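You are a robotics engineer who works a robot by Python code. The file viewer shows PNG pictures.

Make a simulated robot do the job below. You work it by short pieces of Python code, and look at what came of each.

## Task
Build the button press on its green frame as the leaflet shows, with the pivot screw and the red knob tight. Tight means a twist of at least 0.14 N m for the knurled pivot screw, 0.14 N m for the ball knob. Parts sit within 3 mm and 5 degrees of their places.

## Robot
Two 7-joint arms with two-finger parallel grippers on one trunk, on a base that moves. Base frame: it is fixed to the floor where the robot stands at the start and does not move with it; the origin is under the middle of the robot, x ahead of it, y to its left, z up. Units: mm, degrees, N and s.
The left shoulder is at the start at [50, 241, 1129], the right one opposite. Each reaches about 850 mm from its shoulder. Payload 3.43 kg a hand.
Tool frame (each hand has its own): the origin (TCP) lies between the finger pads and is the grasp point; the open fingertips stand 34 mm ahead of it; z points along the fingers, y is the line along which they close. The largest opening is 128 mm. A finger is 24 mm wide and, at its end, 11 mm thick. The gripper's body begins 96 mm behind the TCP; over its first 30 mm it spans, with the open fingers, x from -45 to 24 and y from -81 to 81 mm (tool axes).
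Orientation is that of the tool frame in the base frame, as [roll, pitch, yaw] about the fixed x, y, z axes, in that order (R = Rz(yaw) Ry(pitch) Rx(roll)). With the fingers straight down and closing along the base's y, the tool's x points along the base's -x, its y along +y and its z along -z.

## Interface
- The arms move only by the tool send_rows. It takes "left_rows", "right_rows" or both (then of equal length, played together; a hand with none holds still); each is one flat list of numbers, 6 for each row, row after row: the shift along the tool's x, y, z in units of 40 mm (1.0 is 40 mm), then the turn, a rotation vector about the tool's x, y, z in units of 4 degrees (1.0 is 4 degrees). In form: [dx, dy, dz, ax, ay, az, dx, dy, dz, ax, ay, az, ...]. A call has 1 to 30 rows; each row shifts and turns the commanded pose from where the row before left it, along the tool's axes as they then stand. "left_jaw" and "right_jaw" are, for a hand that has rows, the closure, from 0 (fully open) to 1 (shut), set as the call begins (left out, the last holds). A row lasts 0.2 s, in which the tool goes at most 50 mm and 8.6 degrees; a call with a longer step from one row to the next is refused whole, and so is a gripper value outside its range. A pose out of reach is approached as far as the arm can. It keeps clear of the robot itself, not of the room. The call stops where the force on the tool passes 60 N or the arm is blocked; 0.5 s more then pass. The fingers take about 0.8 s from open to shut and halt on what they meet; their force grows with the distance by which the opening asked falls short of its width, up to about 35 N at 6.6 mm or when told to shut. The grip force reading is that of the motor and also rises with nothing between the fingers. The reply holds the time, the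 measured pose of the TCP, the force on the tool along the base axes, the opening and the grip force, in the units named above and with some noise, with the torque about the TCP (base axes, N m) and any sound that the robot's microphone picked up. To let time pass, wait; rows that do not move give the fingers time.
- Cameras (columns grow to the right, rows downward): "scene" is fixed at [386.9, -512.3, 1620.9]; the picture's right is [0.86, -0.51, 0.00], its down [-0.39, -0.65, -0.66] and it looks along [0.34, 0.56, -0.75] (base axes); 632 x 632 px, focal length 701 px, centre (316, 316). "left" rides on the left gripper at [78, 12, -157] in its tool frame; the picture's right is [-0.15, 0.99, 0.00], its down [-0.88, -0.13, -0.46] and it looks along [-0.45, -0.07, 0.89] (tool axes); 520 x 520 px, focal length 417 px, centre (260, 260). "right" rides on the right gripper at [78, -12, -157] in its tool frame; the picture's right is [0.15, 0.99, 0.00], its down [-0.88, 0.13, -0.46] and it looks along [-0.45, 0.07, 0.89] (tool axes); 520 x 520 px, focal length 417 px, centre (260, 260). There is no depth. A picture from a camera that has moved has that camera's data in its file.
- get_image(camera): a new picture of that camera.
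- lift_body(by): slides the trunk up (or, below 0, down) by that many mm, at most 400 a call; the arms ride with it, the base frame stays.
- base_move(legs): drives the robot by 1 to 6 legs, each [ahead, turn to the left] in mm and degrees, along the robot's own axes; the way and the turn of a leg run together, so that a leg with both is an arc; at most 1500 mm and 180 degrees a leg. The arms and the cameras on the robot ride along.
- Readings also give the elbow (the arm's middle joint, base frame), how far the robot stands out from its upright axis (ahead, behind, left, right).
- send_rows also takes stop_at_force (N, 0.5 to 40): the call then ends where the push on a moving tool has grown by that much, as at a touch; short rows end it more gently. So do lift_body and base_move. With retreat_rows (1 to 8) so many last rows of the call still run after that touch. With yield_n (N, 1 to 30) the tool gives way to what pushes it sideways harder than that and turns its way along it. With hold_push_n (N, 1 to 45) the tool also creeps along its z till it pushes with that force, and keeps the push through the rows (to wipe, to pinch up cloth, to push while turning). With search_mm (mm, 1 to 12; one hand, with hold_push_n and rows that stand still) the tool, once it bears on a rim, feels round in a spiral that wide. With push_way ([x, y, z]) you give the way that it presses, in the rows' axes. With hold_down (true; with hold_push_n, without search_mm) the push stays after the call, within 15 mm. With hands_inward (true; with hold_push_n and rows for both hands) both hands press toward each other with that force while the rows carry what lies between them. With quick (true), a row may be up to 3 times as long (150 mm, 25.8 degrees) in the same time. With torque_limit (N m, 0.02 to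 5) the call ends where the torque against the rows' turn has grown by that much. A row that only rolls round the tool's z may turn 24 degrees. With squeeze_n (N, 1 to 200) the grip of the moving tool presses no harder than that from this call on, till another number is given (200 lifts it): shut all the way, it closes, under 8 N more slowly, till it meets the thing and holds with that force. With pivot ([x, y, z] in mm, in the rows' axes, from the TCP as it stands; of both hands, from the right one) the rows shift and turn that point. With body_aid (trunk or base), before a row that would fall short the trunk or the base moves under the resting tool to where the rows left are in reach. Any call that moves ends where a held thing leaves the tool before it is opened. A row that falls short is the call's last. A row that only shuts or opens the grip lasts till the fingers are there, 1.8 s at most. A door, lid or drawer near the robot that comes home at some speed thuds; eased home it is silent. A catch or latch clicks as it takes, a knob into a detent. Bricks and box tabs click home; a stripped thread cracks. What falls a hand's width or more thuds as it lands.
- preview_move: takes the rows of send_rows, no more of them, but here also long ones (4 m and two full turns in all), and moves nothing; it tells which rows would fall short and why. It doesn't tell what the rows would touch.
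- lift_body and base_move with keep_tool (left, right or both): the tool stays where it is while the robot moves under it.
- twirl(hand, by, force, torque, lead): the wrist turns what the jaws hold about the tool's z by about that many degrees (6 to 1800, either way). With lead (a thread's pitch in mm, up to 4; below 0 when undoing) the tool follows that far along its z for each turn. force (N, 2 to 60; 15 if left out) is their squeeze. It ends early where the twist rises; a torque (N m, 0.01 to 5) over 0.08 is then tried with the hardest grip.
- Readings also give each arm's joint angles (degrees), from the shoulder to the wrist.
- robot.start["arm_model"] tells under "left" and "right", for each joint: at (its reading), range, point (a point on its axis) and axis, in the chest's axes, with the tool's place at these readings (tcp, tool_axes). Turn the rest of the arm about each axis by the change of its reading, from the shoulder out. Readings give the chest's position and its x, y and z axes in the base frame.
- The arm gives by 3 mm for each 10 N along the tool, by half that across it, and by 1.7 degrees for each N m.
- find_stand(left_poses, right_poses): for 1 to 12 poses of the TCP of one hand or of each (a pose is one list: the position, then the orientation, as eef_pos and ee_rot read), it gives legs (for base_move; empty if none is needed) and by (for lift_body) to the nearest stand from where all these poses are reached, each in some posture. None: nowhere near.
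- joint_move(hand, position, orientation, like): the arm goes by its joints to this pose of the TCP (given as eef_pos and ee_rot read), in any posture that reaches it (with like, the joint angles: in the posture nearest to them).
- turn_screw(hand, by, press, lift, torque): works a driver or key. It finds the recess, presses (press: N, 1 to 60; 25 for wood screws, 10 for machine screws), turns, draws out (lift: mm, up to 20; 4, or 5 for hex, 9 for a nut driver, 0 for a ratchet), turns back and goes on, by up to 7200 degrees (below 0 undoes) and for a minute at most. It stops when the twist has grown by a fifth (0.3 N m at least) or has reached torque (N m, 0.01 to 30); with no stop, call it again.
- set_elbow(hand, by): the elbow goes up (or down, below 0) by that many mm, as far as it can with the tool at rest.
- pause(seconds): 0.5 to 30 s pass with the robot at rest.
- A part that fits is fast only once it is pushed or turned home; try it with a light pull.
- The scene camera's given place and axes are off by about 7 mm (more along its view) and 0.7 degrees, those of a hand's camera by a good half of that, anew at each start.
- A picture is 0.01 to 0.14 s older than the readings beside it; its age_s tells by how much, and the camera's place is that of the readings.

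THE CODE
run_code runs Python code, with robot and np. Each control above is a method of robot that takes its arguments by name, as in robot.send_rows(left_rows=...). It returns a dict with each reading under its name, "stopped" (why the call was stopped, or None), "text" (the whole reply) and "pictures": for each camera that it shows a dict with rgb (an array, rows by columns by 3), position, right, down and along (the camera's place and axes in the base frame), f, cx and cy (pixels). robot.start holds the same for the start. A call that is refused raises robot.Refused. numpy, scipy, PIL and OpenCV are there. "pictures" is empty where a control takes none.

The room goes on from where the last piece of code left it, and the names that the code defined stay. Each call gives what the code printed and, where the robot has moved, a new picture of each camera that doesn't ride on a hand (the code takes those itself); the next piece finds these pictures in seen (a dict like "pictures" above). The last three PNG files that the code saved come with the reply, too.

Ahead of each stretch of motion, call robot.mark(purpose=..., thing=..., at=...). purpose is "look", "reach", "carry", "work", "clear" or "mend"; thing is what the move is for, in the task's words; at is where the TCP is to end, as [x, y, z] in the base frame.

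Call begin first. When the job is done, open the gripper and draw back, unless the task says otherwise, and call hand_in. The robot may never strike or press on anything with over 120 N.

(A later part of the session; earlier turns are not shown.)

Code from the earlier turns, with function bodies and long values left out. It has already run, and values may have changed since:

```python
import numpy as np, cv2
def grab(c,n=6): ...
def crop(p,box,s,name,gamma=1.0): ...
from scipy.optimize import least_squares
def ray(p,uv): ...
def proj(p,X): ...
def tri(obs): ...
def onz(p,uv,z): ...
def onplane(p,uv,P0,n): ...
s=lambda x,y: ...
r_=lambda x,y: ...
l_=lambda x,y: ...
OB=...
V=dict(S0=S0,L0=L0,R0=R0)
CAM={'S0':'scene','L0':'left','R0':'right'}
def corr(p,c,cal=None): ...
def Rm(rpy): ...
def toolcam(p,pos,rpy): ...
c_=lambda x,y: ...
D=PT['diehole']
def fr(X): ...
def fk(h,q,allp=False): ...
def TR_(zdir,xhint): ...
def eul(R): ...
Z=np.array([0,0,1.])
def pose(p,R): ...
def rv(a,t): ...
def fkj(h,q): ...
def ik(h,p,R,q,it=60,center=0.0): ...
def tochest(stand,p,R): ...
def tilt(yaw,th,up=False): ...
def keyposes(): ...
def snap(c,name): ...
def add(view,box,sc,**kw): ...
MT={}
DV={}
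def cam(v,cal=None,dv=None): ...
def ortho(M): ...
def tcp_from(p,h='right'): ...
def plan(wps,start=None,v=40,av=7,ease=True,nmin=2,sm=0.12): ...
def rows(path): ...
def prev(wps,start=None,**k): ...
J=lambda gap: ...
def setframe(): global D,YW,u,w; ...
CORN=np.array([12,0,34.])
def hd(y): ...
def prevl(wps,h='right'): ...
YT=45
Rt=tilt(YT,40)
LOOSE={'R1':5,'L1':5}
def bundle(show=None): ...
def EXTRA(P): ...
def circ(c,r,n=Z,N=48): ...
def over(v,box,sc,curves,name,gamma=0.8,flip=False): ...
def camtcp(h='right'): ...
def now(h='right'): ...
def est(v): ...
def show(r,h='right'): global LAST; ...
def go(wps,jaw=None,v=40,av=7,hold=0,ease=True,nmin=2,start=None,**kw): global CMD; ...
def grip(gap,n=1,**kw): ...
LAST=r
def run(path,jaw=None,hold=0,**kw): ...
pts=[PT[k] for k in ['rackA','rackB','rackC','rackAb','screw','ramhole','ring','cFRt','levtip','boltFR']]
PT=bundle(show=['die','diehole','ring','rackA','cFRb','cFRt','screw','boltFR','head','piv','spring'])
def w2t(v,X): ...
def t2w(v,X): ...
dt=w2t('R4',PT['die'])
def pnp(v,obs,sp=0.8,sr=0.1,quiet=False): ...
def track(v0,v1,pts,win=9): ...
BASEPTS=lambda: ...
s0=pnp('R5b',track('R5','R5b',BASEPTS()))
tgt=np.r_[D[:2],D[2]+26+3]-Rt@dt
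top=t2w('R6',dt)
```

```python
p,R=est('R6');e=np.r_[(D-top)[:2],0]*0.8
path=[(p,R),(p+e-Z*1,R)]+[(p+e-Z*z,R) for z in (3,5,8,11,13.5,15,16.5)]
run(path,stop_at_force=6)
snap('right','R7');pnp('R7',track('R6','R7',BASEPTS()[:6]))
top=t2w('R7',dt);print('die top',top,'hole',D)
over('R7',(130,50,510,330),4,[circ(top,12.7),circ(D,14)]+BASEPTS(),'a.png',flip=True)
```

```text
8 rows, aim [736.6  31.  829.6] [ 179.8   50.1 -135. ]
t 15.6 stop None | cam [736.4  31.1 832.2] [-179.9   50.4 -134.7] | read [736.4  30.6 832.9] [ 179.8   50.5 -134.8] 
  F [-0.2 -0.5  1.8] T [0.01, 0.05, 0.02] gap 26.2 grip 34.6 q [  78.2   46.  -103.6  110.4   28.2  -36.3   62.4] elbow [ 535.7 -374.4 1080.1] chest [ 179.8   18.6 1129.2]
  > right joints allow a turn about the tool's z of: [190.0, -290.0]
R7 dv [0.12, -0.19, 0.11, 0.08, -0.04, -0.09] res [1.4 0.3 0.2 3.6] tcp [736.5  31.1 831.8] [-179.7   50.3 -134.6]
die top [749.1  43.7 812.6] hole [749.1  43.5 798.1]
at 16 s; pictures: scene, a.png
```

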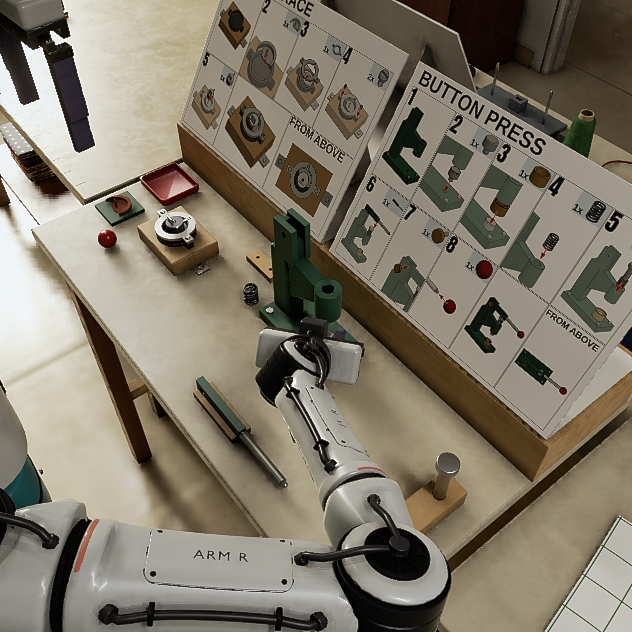

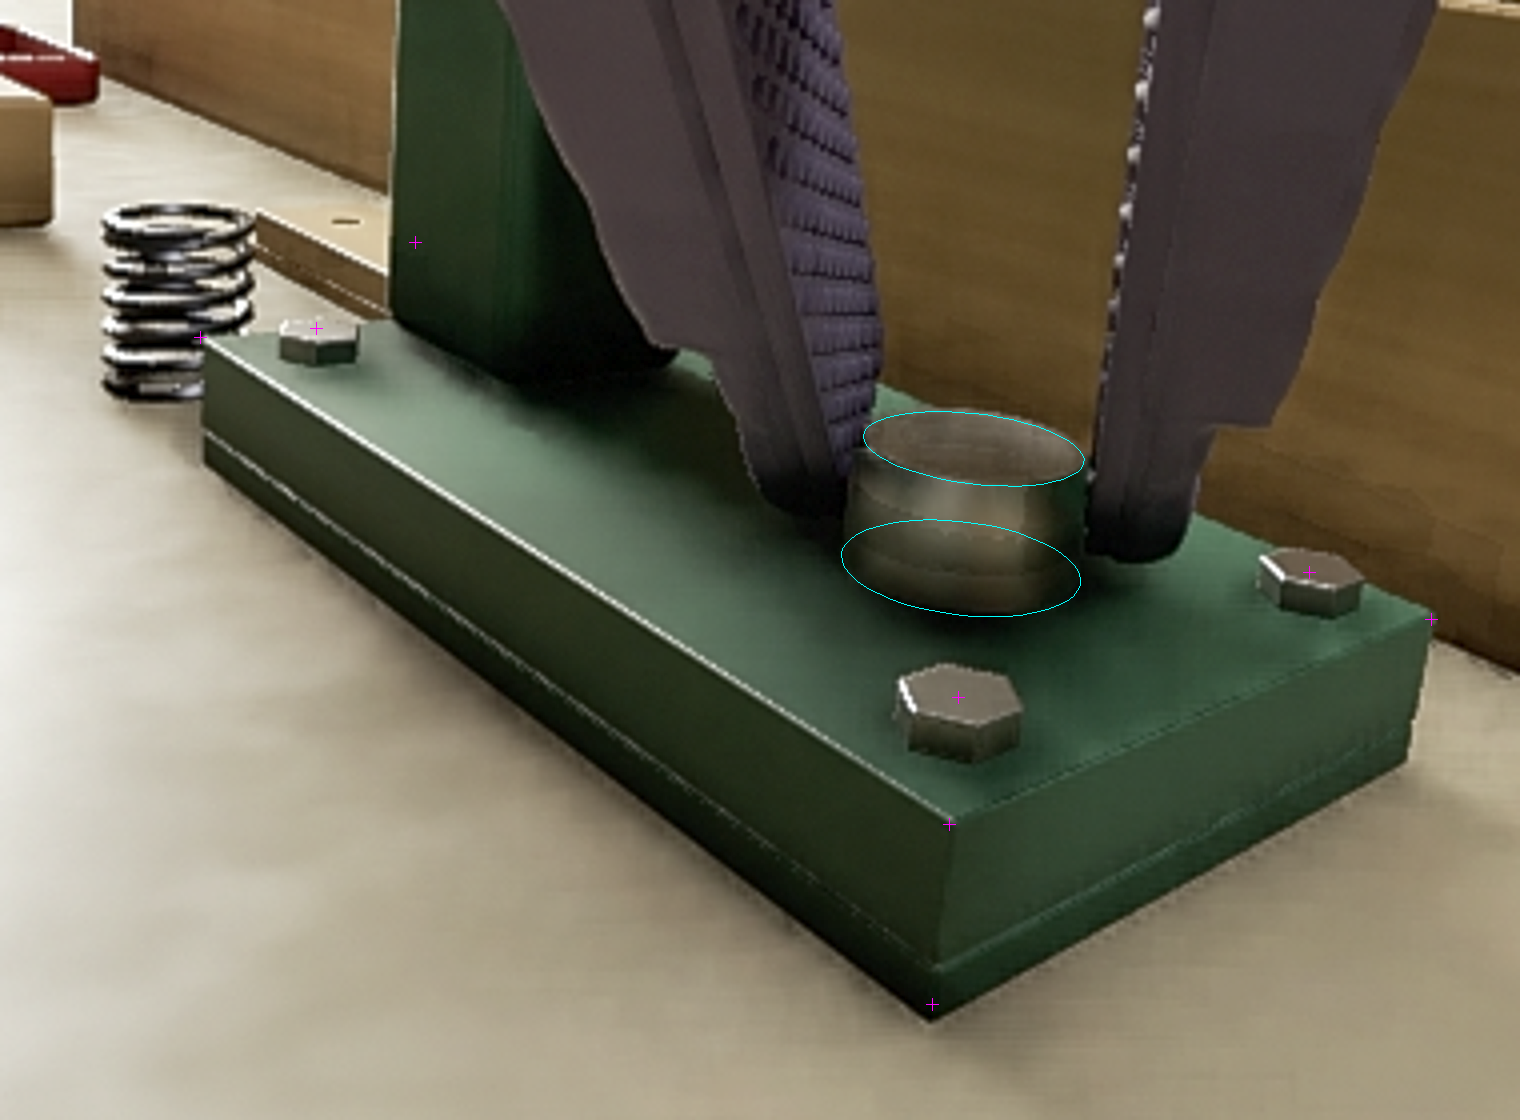

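```python
add('R6',(0,0),1,**{k:(510-x/4,330-y/4) for k,(x,y) in dict(cFRt=(937,981),cBRt=(1416,730),cFLt=(201,434),boltFR=(946,840),boltBR=(1295,684),boltFL=(315,428),bh1=(343,287),spring=(179,306)).items()})
add('R7',(0,0),1,**{k:(510-x/4,330-y/4) for k,(x,y) in dict(cFRt=(951,820),cBRt=(1431,616),cFLt=(203,337),boltFR=(959,695),boltBR=(1310,569),boltFL=(319,330),bh1=(345,220),spring=(179,221),cFRb=(931,1022),cFLb=(205,462)).items()})
LOOSE['R6']=LOOSE['R7']=4
PT=bundle(show=['diehole','ring','cFRb','cFRt','head','piv','spring']);setframe()
p,R=est('R7')
robot.mark(purpose='clear',thing='steel die',at=(p+Z*15-30*hd(YT)).tolist())
r=robot.send_rows(right_rows=[0.]*12,right_jaw=J(50));show(r)
gr=np.r_[PT['ring'][:2],787]-Rt@CORN
robot.mark(purpose='reach',thing='brass ring',at=gr.tolist())
go([(p+Z*16-25*hd(YT),Rt),(gr+Z*30+8*hd(YT),Rt),(gr,Rt)],jaw=J(62),v=22,start=(p-Z*1,R))
snap('right','R8')
over('R8',(100,60,520,330),4,[circ(PT['ring'],18.7),circ(np.r_[PT['ring'][:2],779.5],18.7),circ(D+Z*14.2,13)]+BASEPTS(),'a.png',flip=False)
```

```text
scene [1.22, 0.51, 11.83, 0.16, 0.49, 0.37]
left [-0.77, -2.55, 1.23, -0.15, -0.34, -0.0]
right [-2.53, 1.54, 6.09, -0.36, 0.16, -0.21]
sd right [0.36, 0.65, 0.95, 0.09, 0.08, 0.08] tip [-0.3  0.2 -0.8] cost 168.5 434 known [array([1. , 0.2]), array([-0.4, -0.8])]
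R4 [-0.02, 0.61, -0.18, 0.0, -0.01, 0.05]
R5 [0.12, -0.26, 0.55, 0.14, -0.03, -0.11]
R6 [1.12, -0.62, -0.33, 0.01, 0.01, -0.01]
R7 [-0.36, 0.22, 0.03, -0.04, 0.04, -0.0]
diehole [749.   43.1 799.3] sd [0.7 0.7 0.9] e [0.3 0.3 0.2 0.1 0.3]
cFRt [713.9  -0.5 799.2] sd [0.6 0.6 0.8] e [0.5 0.2 1.  0.2 0.2 0.5 0.1 0.3 0.3 0.3]
cFRb [714.7  -0.4 779.8] sd [0.7 0.7 0.9] e [0.7 0.9 0.9 0.2 0.7 0.4]
ring [674.6 -47.1 801.2] sd [0.6 0.6 0.9] e [0.4 0.1 0.1 0.3 0.  0.2 0.1]
spring [702.  196.2 808. ] sd [0.7 0.7 0.9] e [0.2 0.4 0.2 0.2 1.2 0.8 0.4 0.1]
head [748.9  43.1 918.8] sd [0.7 0.7 1.2] e [0.4 0.4]
piv [723.9 117.3 971.5] sd [1.1 1.  1.6] e [0.1 0.2]
t 16.6 stop None | cam [736.1  32.1 831.2] [ 179.5   50.4 -134.9] | read [735.2  32.2 831. ] [ 179.7   50.4 -134.8] 
  F [-2.5  0.4  1.2] T [0.06, 0.05, 0.04] gap 50.0 grip 0.0 q [  77.9   46.  -103.6  110.4   28.   -36.2   62.5] elbow [ 534.9 -372.5 1074.5] chest [ 179.7   18.7 1129.1]
  > right joints allow a turn about the tool's z of: [190.0, -290.0]
aim [661.6 -60.1 818. ] [-180.   50. -135.]
t 18.8 stop None | cam [661.8 -60.7 818.2] [ 179.5   49.8 -135.4] | read [662.9 -60.5 817.9] [ 179.6   49.9 -135.3] 
  F [-0.4  0.7  0.2] T [0.01, 0.01, -0.01] gap 62.1 grip 0.1 q [  70.6   66.8 -104.   127.5   17.   -34.2   63.1] elbow [ 457.7 -457.9 1080.4] chest [ 180.    18.6 1129.1]
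  > right joints allow a turn about the tool's z of: [200.0, -270.0]
at 19 s; pictures: scene, a.png
```

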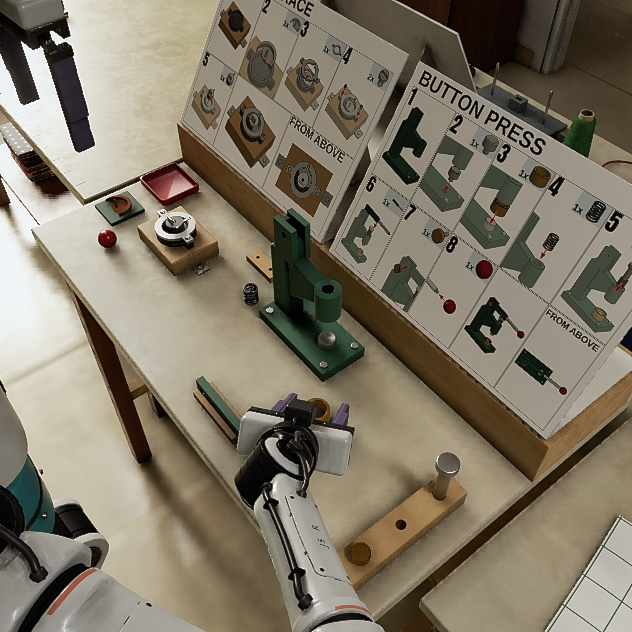

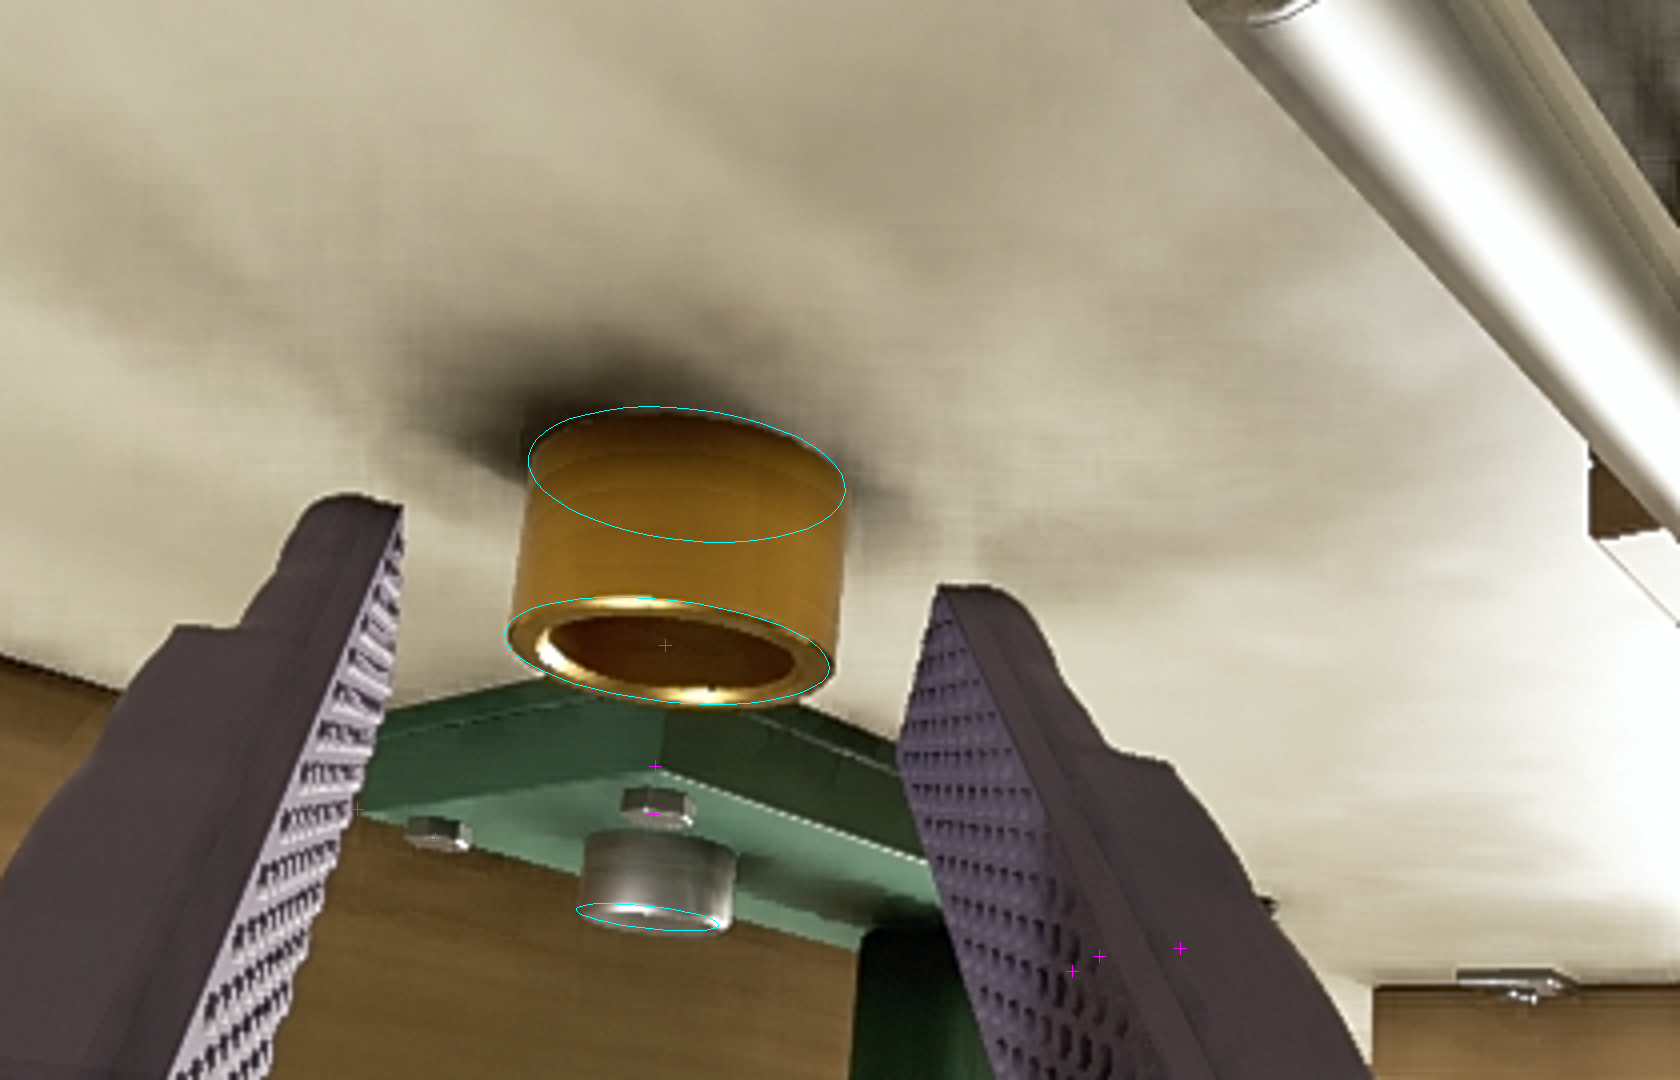

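```python
add('R8',(100,60),4,ring=(669,653),cFRt=(660,768),boltFR=(657,818),boltBR=(438,841))
LOOSE['R8']=4
pnp('R8',[(PT[k],OB[k]['R8']) for k in ['ring','cFRt','boltFR','boltBR']])
grip(0,n=4,squeeze_n=30)
snap('right','R9');p,R=pnp('R9',track('R8','R9',[PT[k] for k in ['cFRt','boltFR']]+[D+Z*10,D+Z*10+[8,-8,0]],win=7))
rt=w2t('R9',PT['ring']);print(rt);rt[1]=0
over('R9',(200,130,350,280),9,[circ(t2w('R9',rt),18.7),circ(t2w('R9',rt)-Z*21.5,18.7)],'b.png',flip=True)
HR=21.5
tgt=np.r_[D[:2],D[2]+14.2+4+HR]-Rt@rt
robot.mark(purpose='carry',thing='brass ring',at=(tgt-Z*18).tolist())
go([(p+Z*26+3*hd(YT),Rt),(tgt-55*hd(YT)+Z*3,Rt),(tgt,Rt)],v=20,start=(p,R),hold=1)
snap('right','R10');pnp('R10',track('R5','R10',BASEPTS()[:7]))
top=t2w('R10',rt);print('ring top',top,'hole',D)
over('R10',(130,30,510,310),4,[circ(top,18.7),circ(top-Z*HR,18.7),circ(D,14),circ(D+Z*14.2,13)]+BASEPTS(),'a.png',flip=True)
```

```text
R8 dv [-0.21, 0.16, 0.39, 0.07, -0.06, 0.01] res [0.8 0.3 0.7 0.1] tcp [662.4 -60.7 818.1] [ 179.5   49.8 -135.4]
t 20.5 stop None | cam [661.8 -61.1 818.1] [ 179.6   49.9 -135.4] | read [662.1 -60.2 817.8] [ 179.7   50.  -135.3] 
  F [ 0.1 -0.3 -0.2] T [-0.01, 0.01, 0.01] gap 37.1 grip 27.5 q [  70.4   66.8 -103.9  127.7   16.7  -34.4   63.3] elbow [ 457.7 -457.9 1080.4] chest [ 180.    18.6 1129.1]
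  > right joints allow a turn about the tool's z of: [200.0, -270.0]
R9 dv [0.34, 0.01, 0.11, 0.01, 0.03, -0.0] res [0.1 0.1 0.3 0.3] tcp [661.5 -60.7 818. ] [ 179.6   49.9 -135.3]
[ 0.7  0.3 25.2]
aim [735.6  29.8 855.7] [-180.   50. -135.]
t 22.7 stop None | cam [735.8  29.2 856.4] [ 179.6   49.8 -135.4] | read [734.4  30.2 855.9] [ 179.6   49.9 -135.3] 
  F [-0.2  0.6 -0.8] T [0.02, 0.02, -0.01] gap 37.1 grip 27.8 q [  81.5   46.8 -103.3  112.6   33.2  -38.4   60.4] elbow [ 533.  -377.4 1094.3] chest [ 181.    16.6 1130.6]
  > right joints allow a turn about the tool's z of: [190.0, -290.0]
R10 dv [0.68, -0.72, 1.16, -0.02, 0.03, 0.07] res [0.8 0.2 0.1 2.3 0.2] tcp [735.9  30.3 855.4] [ 179.5   49.8 -135.5]
ring top [749.2  43.7 838.6] hole [749.   43.1 799.3]
at 23 s; pictures: scene, b.png, a.png
```

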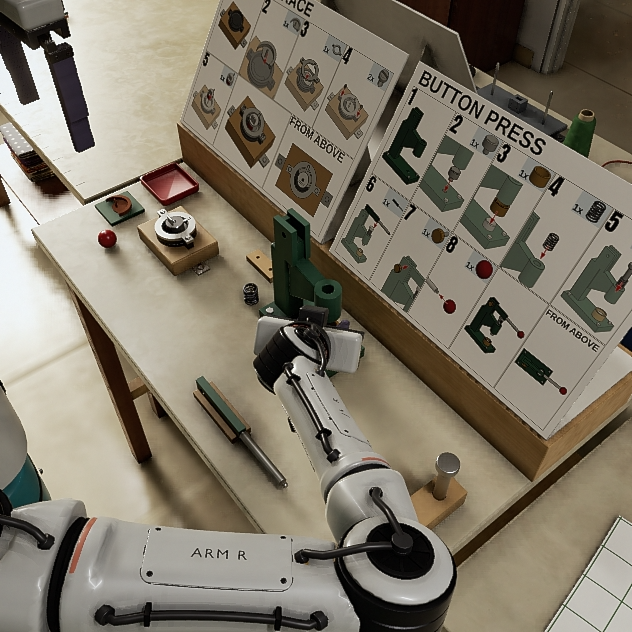

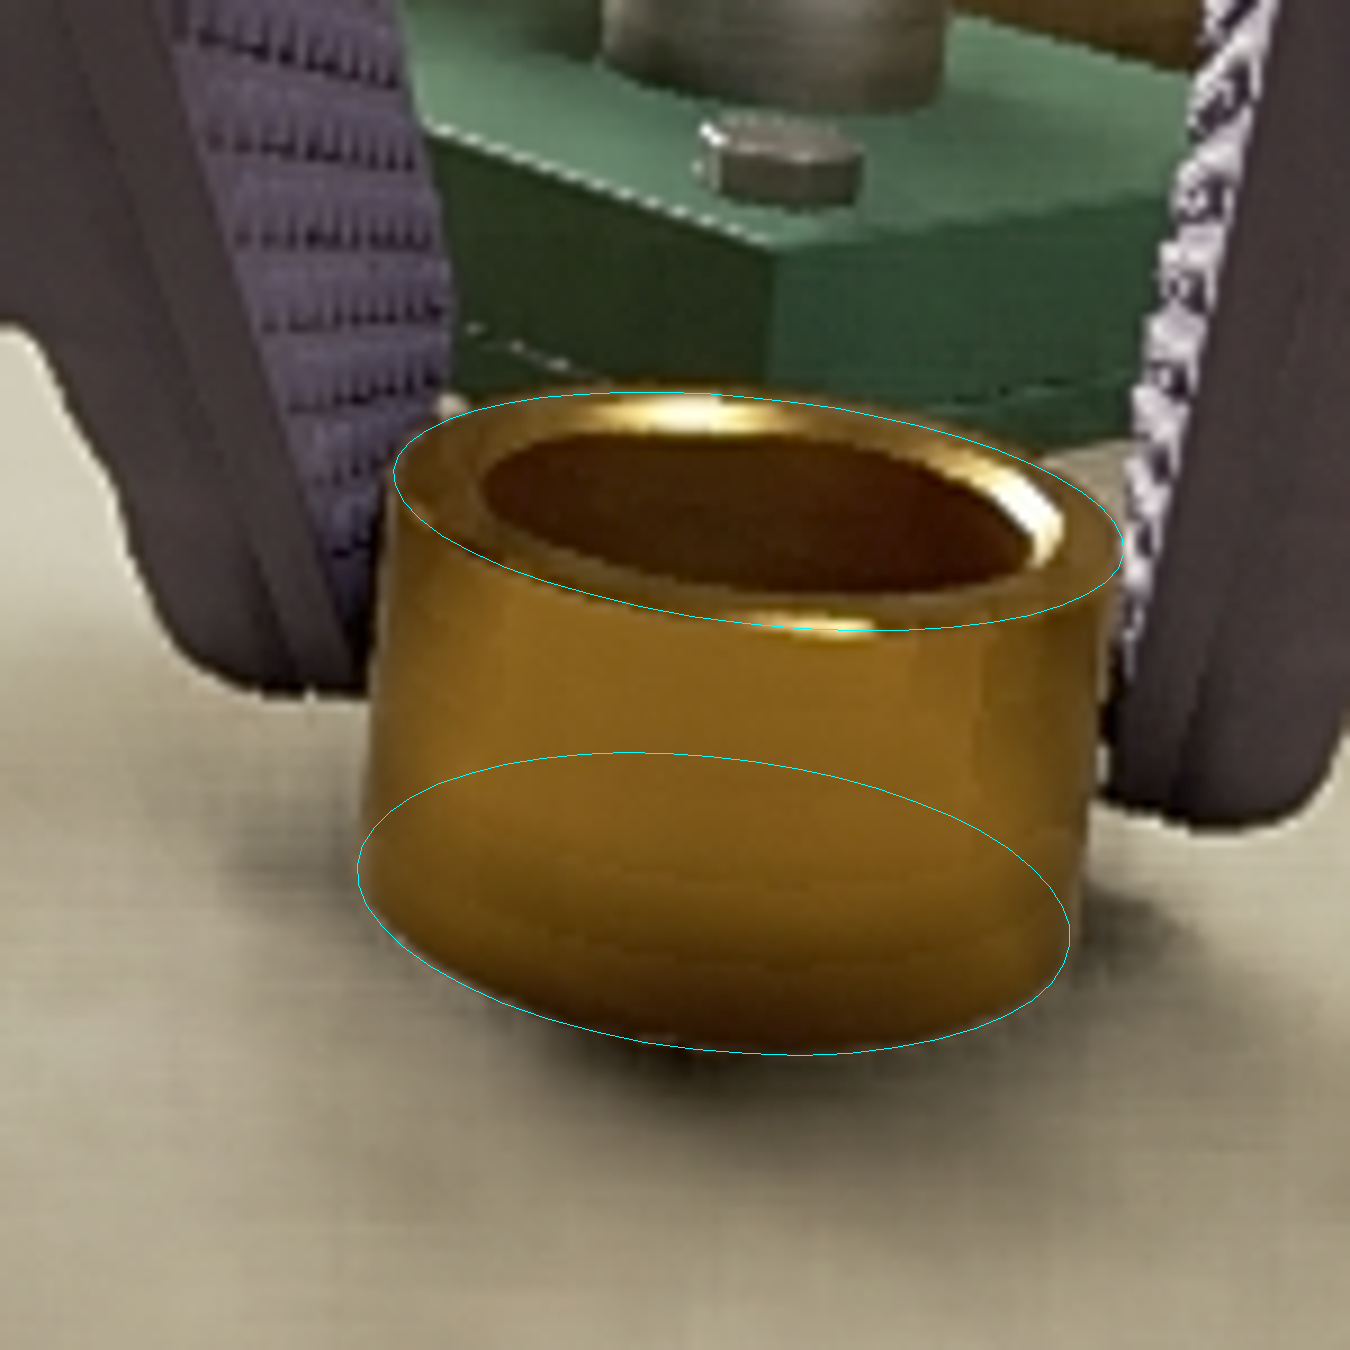

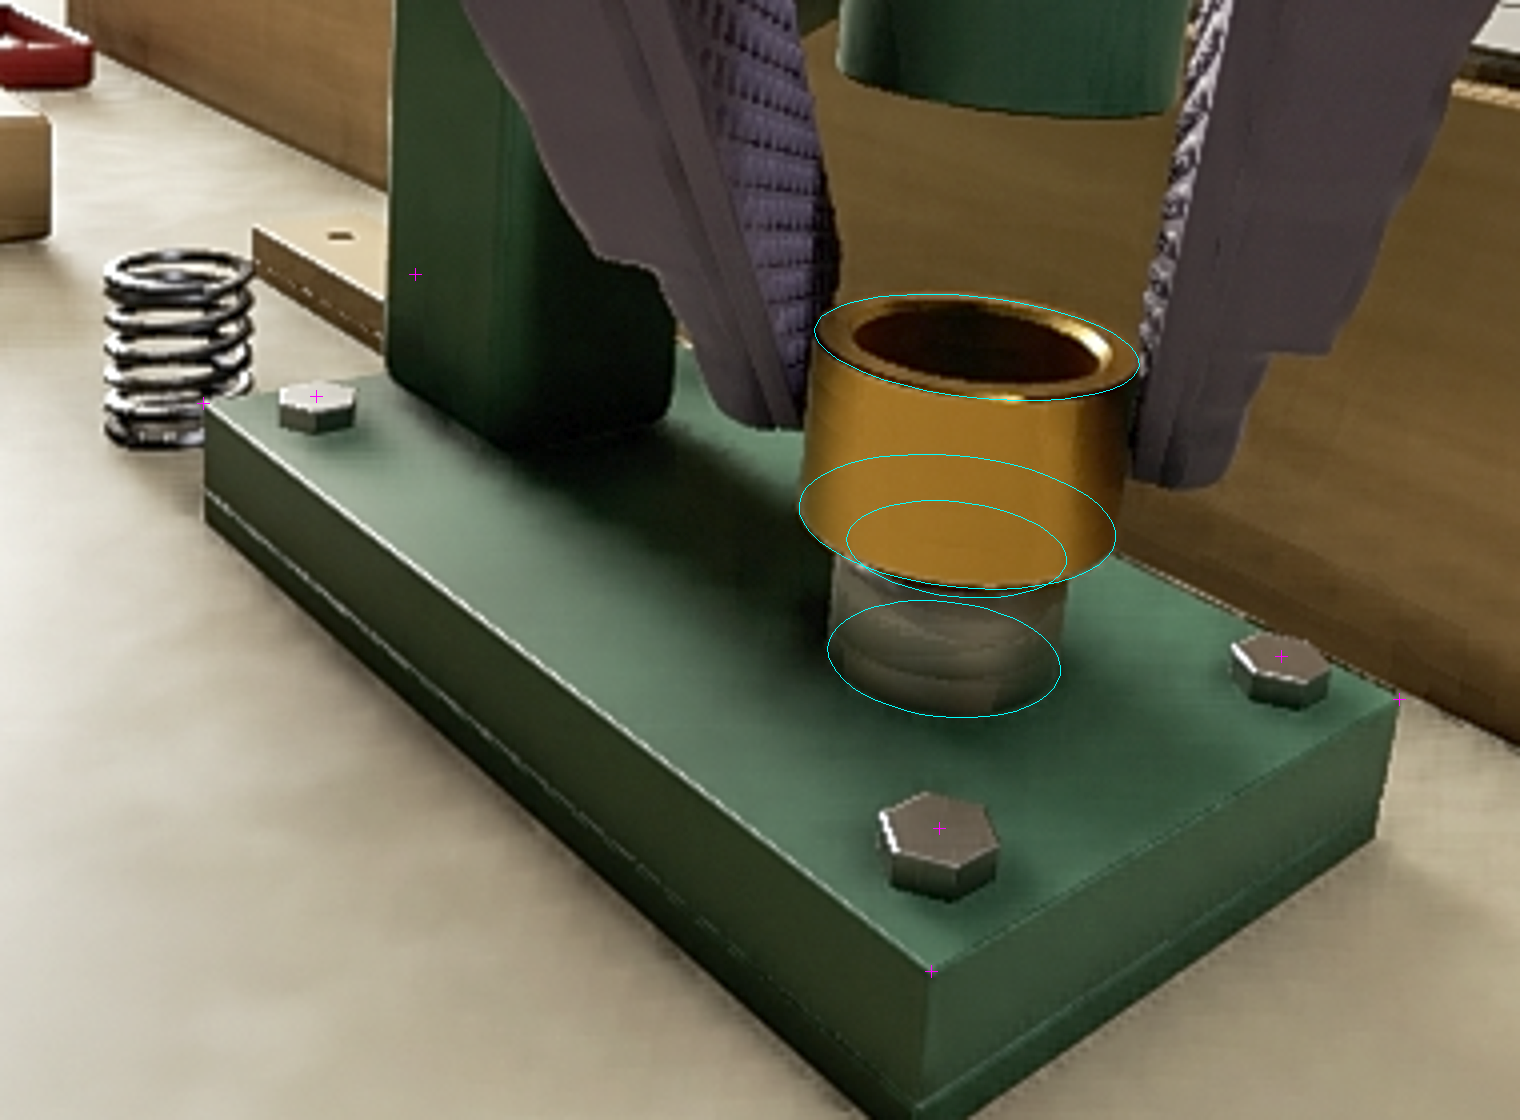

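```python
p,R=est('R10');e=np.r_[(D-top)[:2],0]*0.7
path=[(p,R),(p+e-Z*1.5,R)]+[(p+e-Z*z,R) for z in (3.5,6,9,12,15,17,18.5,19.5)]
run(path,stop_at_force=6)
snap('right','R11');pnp('R11',track('R7','R11',BASEPTS()[:7]))
top=t2w('R11',rt);print('ring top',top,'hole',D)
over('R11',(130,30,510,310),4,[circ(top,18.7),circ(D,18.8)]+BASEPTS(),'a.png',flip=True)
```

```text
9 rows, aim [735.8  29.9 835.9] [ 179.5   49.8 -135.5]
t 24.6 stop None | cam [735.8  30.5 837.9] [ 179.6   49.9 -135.3] | read [736.3  29.1 837.7] [ 179.7   50.  -135.4] 
  F [ 0.4 -0.2  1.6] T [0.0, -0.02, -0.02] gap 37.1 grip 27.7 q [  78.4   46.3 -102.9  111.    29.9  -37.3   61.4] elbow [ 534.6 -372.8 1080.5] chest [ 180.9   16.5 1130.6]
  > right joints allow a turn about the tool's z of: [190.0, -290.0]
R11 dv [-0.51, -0.77, 0.15, 0.03, 0.02, -0.03] res [0.7 0.7 0.5 0.3 0.7 0.7 0.1] tcp [736.2  30.1 837.1] [ 179.7   49.9 -135.3]
ring top [749.5  43.5 820.4] hole [749.   43.1 799.3]
at 25 s; pictures: scene, a.png
```

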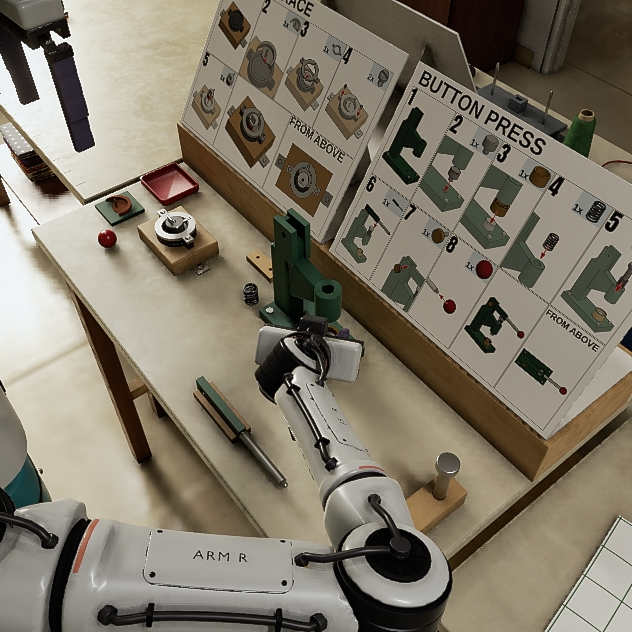

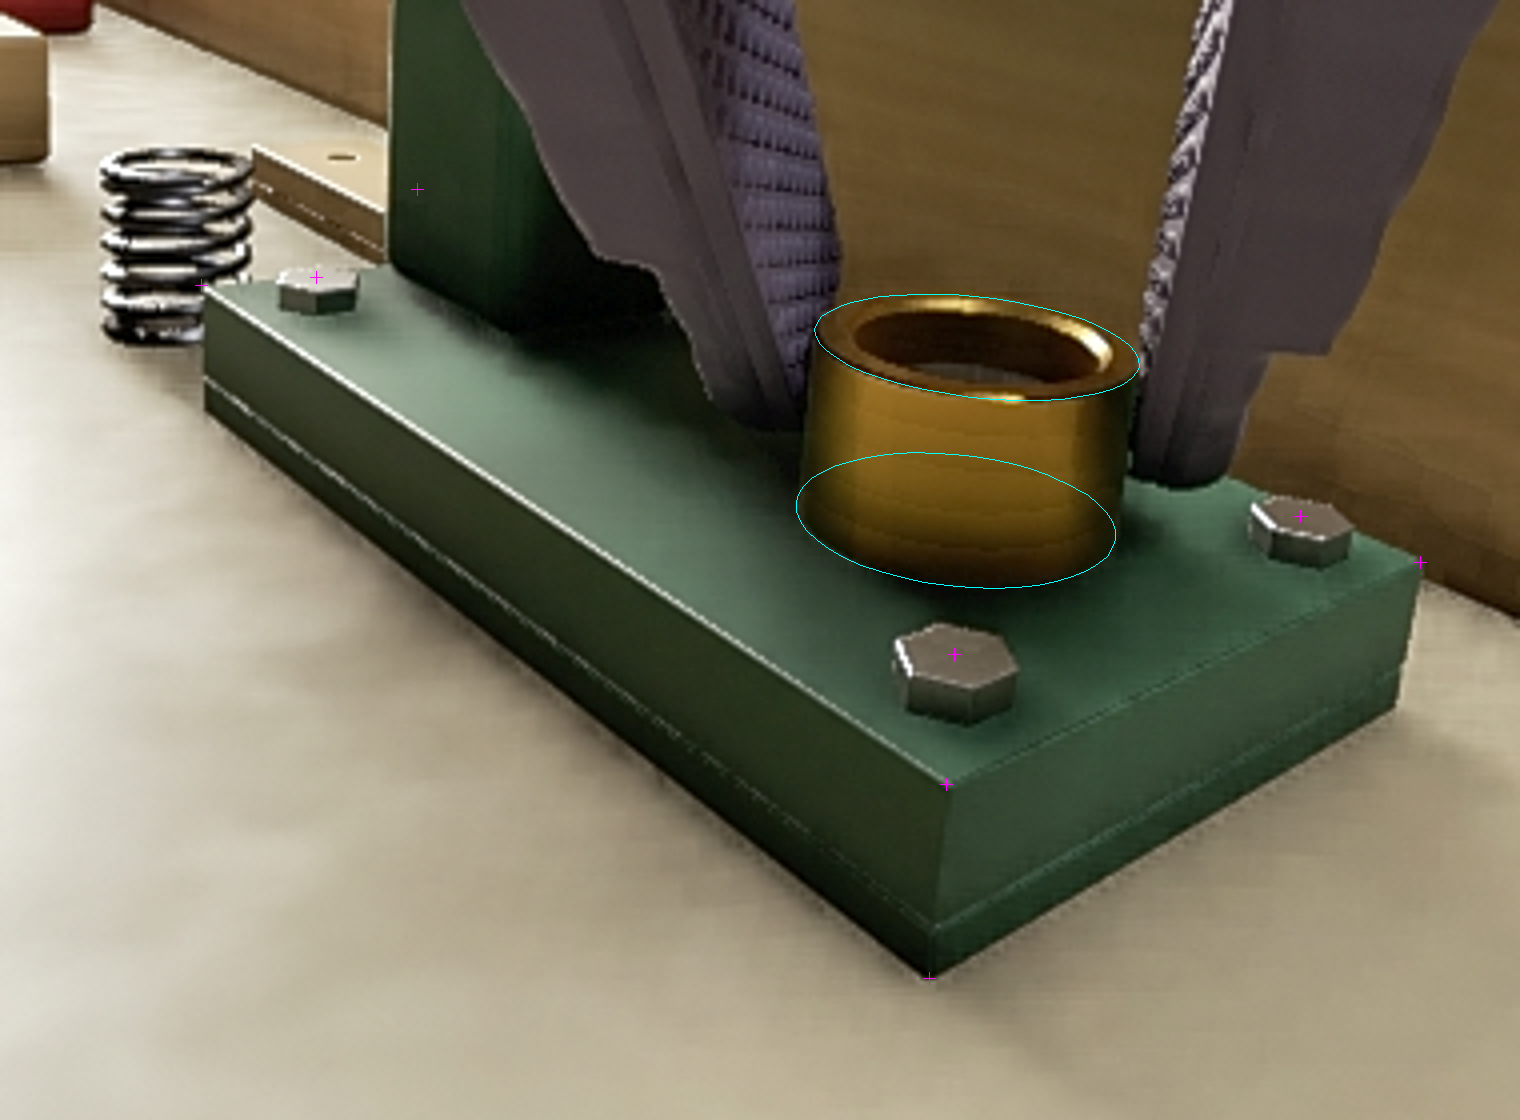

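```python
p,R=est('R11')
YS=20;Rs=tilt(YS,40)
gs=np.r_[PT['spring'][:2],790]-Rs@CORN
wps=[(p+Z*14-22*hd(YT),Rt),(p+Z*24-65*hd(YT),Rt),(gs+Z*45-58*hd(YS)-25*hd(YS+90),tilt(YS+2,40)),(gs+Z*22-25*hd(YS),Rs),(gs,Rs)]
prevl(wps)
robot.mark(purpose='clear',thing='brass ring',at=wps[1][0].tolist())
r=robot.send_rows(right_rows=[0.]*12,right_jaw=J(52));show(r)
robot.mark(purpose='reach',thing='spring',at=gs.tolist())
path=plan(wps[:-1],v=30,start=(p-Z*.7,R));path+=plan(wps[-1:],v=14,start=path[-1])[1:]
run(path[:5],jaw=None) if False else None
run(path,jaw=J(48))
snap('right','R12')
over('R12',(60,30,460,310),4,[circ(PT['spring'],11.3),circ(np.r_[PT['spring'][:2],781.3],11.3),PT['bh1']]+BASEPTS(),'a.png',flip=False)
```

```text
every row is in reach
t 25.6 stop None | cam [735.8  30.7 836.9] [ 179.6   50.  -135.4] | read [735.7  30.4 837.6] [ 179.7   50.  -135.4] 
  F [-0.6  0.4  0.2] T [0.02, -0.03, 0.0] gap 52.1 grip 0.1 q [  78.1   46.3 -102.9  111.    29.5  -37.3   61.5] elbow [ 533.4 -373.4 1079.6] chest [ 181.    16.5 1130.6]
  > right joints allow a turn about the tool's z of: [190.0, -290.0]
15 rows, aim [684.7 189.9 821. ] [-180.   50. -160.]
t 29.0 stop None | cam [684.9 188.8 819.7] [-179.9   50.1 -159.8] | read [683.5 190.2 820.5] [-179.8   50.2 -159.7] 
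  F [ 0.4  0.  -0.2] T [-0.01, -0.01, -0.04] gap 48.2 grip 0.1 q [ 69.    5.8 -97.   95.2  17.5 -80.2  90.4] elbow [ 564.2 -168.  1012.2] chest [ 181.6   17.6 1127.7]
  > right joints allow a turn about the tool's z of: [130.0, -170.0]
at 29 s; pictures: scene, a.png
```

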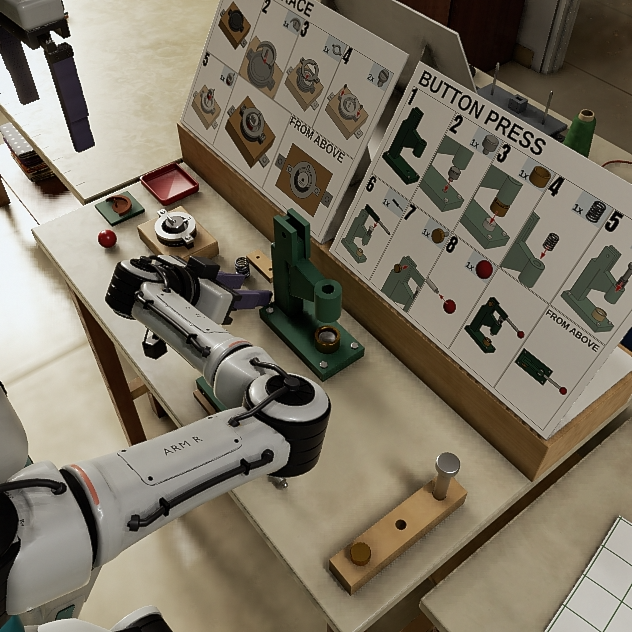

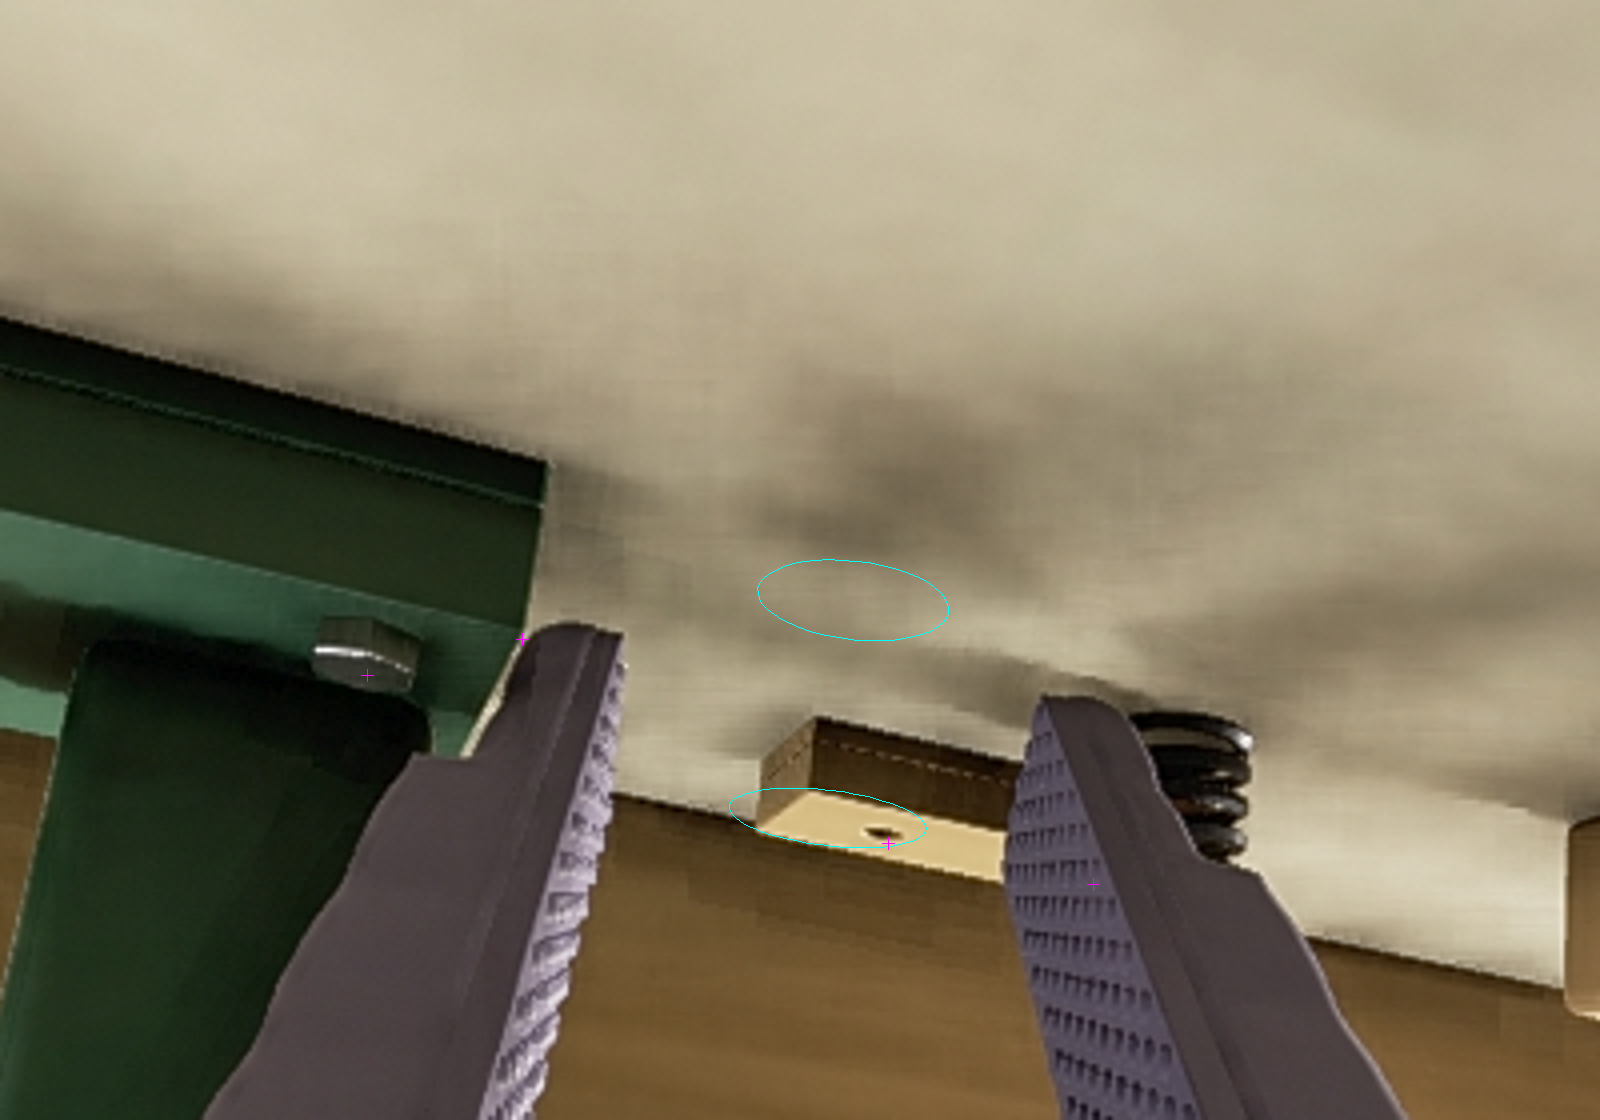

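```python
print(LAST['text'])
for p_,R_ in path:
    c=p_+R_@CORN-PT['spring'];print(np.array([c@hd(YS),c@hd(YS+90),c[2]]),eul(R_))
snap('scene','S12');snap('left','L12');snap('right','R12')
crop(V['S12'],(190,220,310,340),10,'a.png',0.8);crop(V['L12'],(100,200,300,360),7,'b.png',0.8);crop(V['R12'],(200,160,420,320),7,'c.png',0.7)
```

```text
time_s: 29.0
left_eef_pos: [511.6, 309.2, 1144.5]
left_ee_rot: [180.0, 0.0, -169.0]
left_wrist_force: [-0.9, -0.8, 0.2]
left_ft_torque: [0.0, 0.01, -0.03]
left_finger_gap: 128.0
left_grip_force: 0.1
left_joint angles: [-22.6, 140.4, 49.6, 102.0, 137.6, -92.7, 45.1]
left_elbow: [258.3, 467.2, 1351.7]
right_eef_pos: [683.5, 190.2, 820.5]
right_ee_rot: [-179.8, 50.2, -159.7]
right_wrist_force: [0.4, 0.0, -0.2]
right_ft_torque: [-0.01, -0.01, -0.04]
right_finger_gap: 48.2
right_grip_force: 0.1
right_joint angles: [69.0, 5.8, -97.0, 95.2, 17.5, -80.2, 90.4]
right_elbow: [564.2, -168.0, 1012.2]
right joints allow a turn about the tool's z of: [130.0, -170.0]
trunk travel left (down, up): [-300.0, 101.0]
robot x, y, heading: [181.0, 15.5, 10.7]
stands out: [565.0, 280.0, 501.0, 304.0]
chest position: [181.6, 17.6, 1127.7]
chest axes: [[0.9822, 0.1881, -0.0001], [-0.1881, 0.9822, 0.0], [0.0001, 0.0001, 1.0]]
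[  -8.1 -160.    -2.7] [ 179.7   49.9 -135.3]
[ -16.1 -163.8    4.6] [ 179.8   49.9 -135.2]
[ -34.  -172.5   14.3] [-180.   50. -135.]
[ -61.  -186.9   21. ] [-180.   50. -135.]
[ -73.  -181.9   23.1] [-180.    50.  -137.4]
[ -77.9 -162.1   24.4] [-180.    50.  -141.2]
[ -78.1 -132.7   25.5] [-180.    50.  -144.9]
[-74.8 -98.7  26.2] [-180.    50.  -148.7]
[-69.1 -64.7  26.7] [-180.    50.  -152.4]
[-61.8 -35.5  26.9] [-180.    50.  -156.2]
[-51.5 -15.2  23.8] [-180.    50.  -158.6]
[-34.5  -4.6  11.1] [-180.    50.  -159.5]
[-25.   0.   4.] [-180.   50. -160.]
[-16.7   0.   -3.4] [-180.   50. -160.]
[ -8.3   0.  -10.7] [-180.   50. -160.]
[  0.   0. -18.] [-180.   50. -160.]
at 29 s; pictures: a.png, b.png, c.png
```

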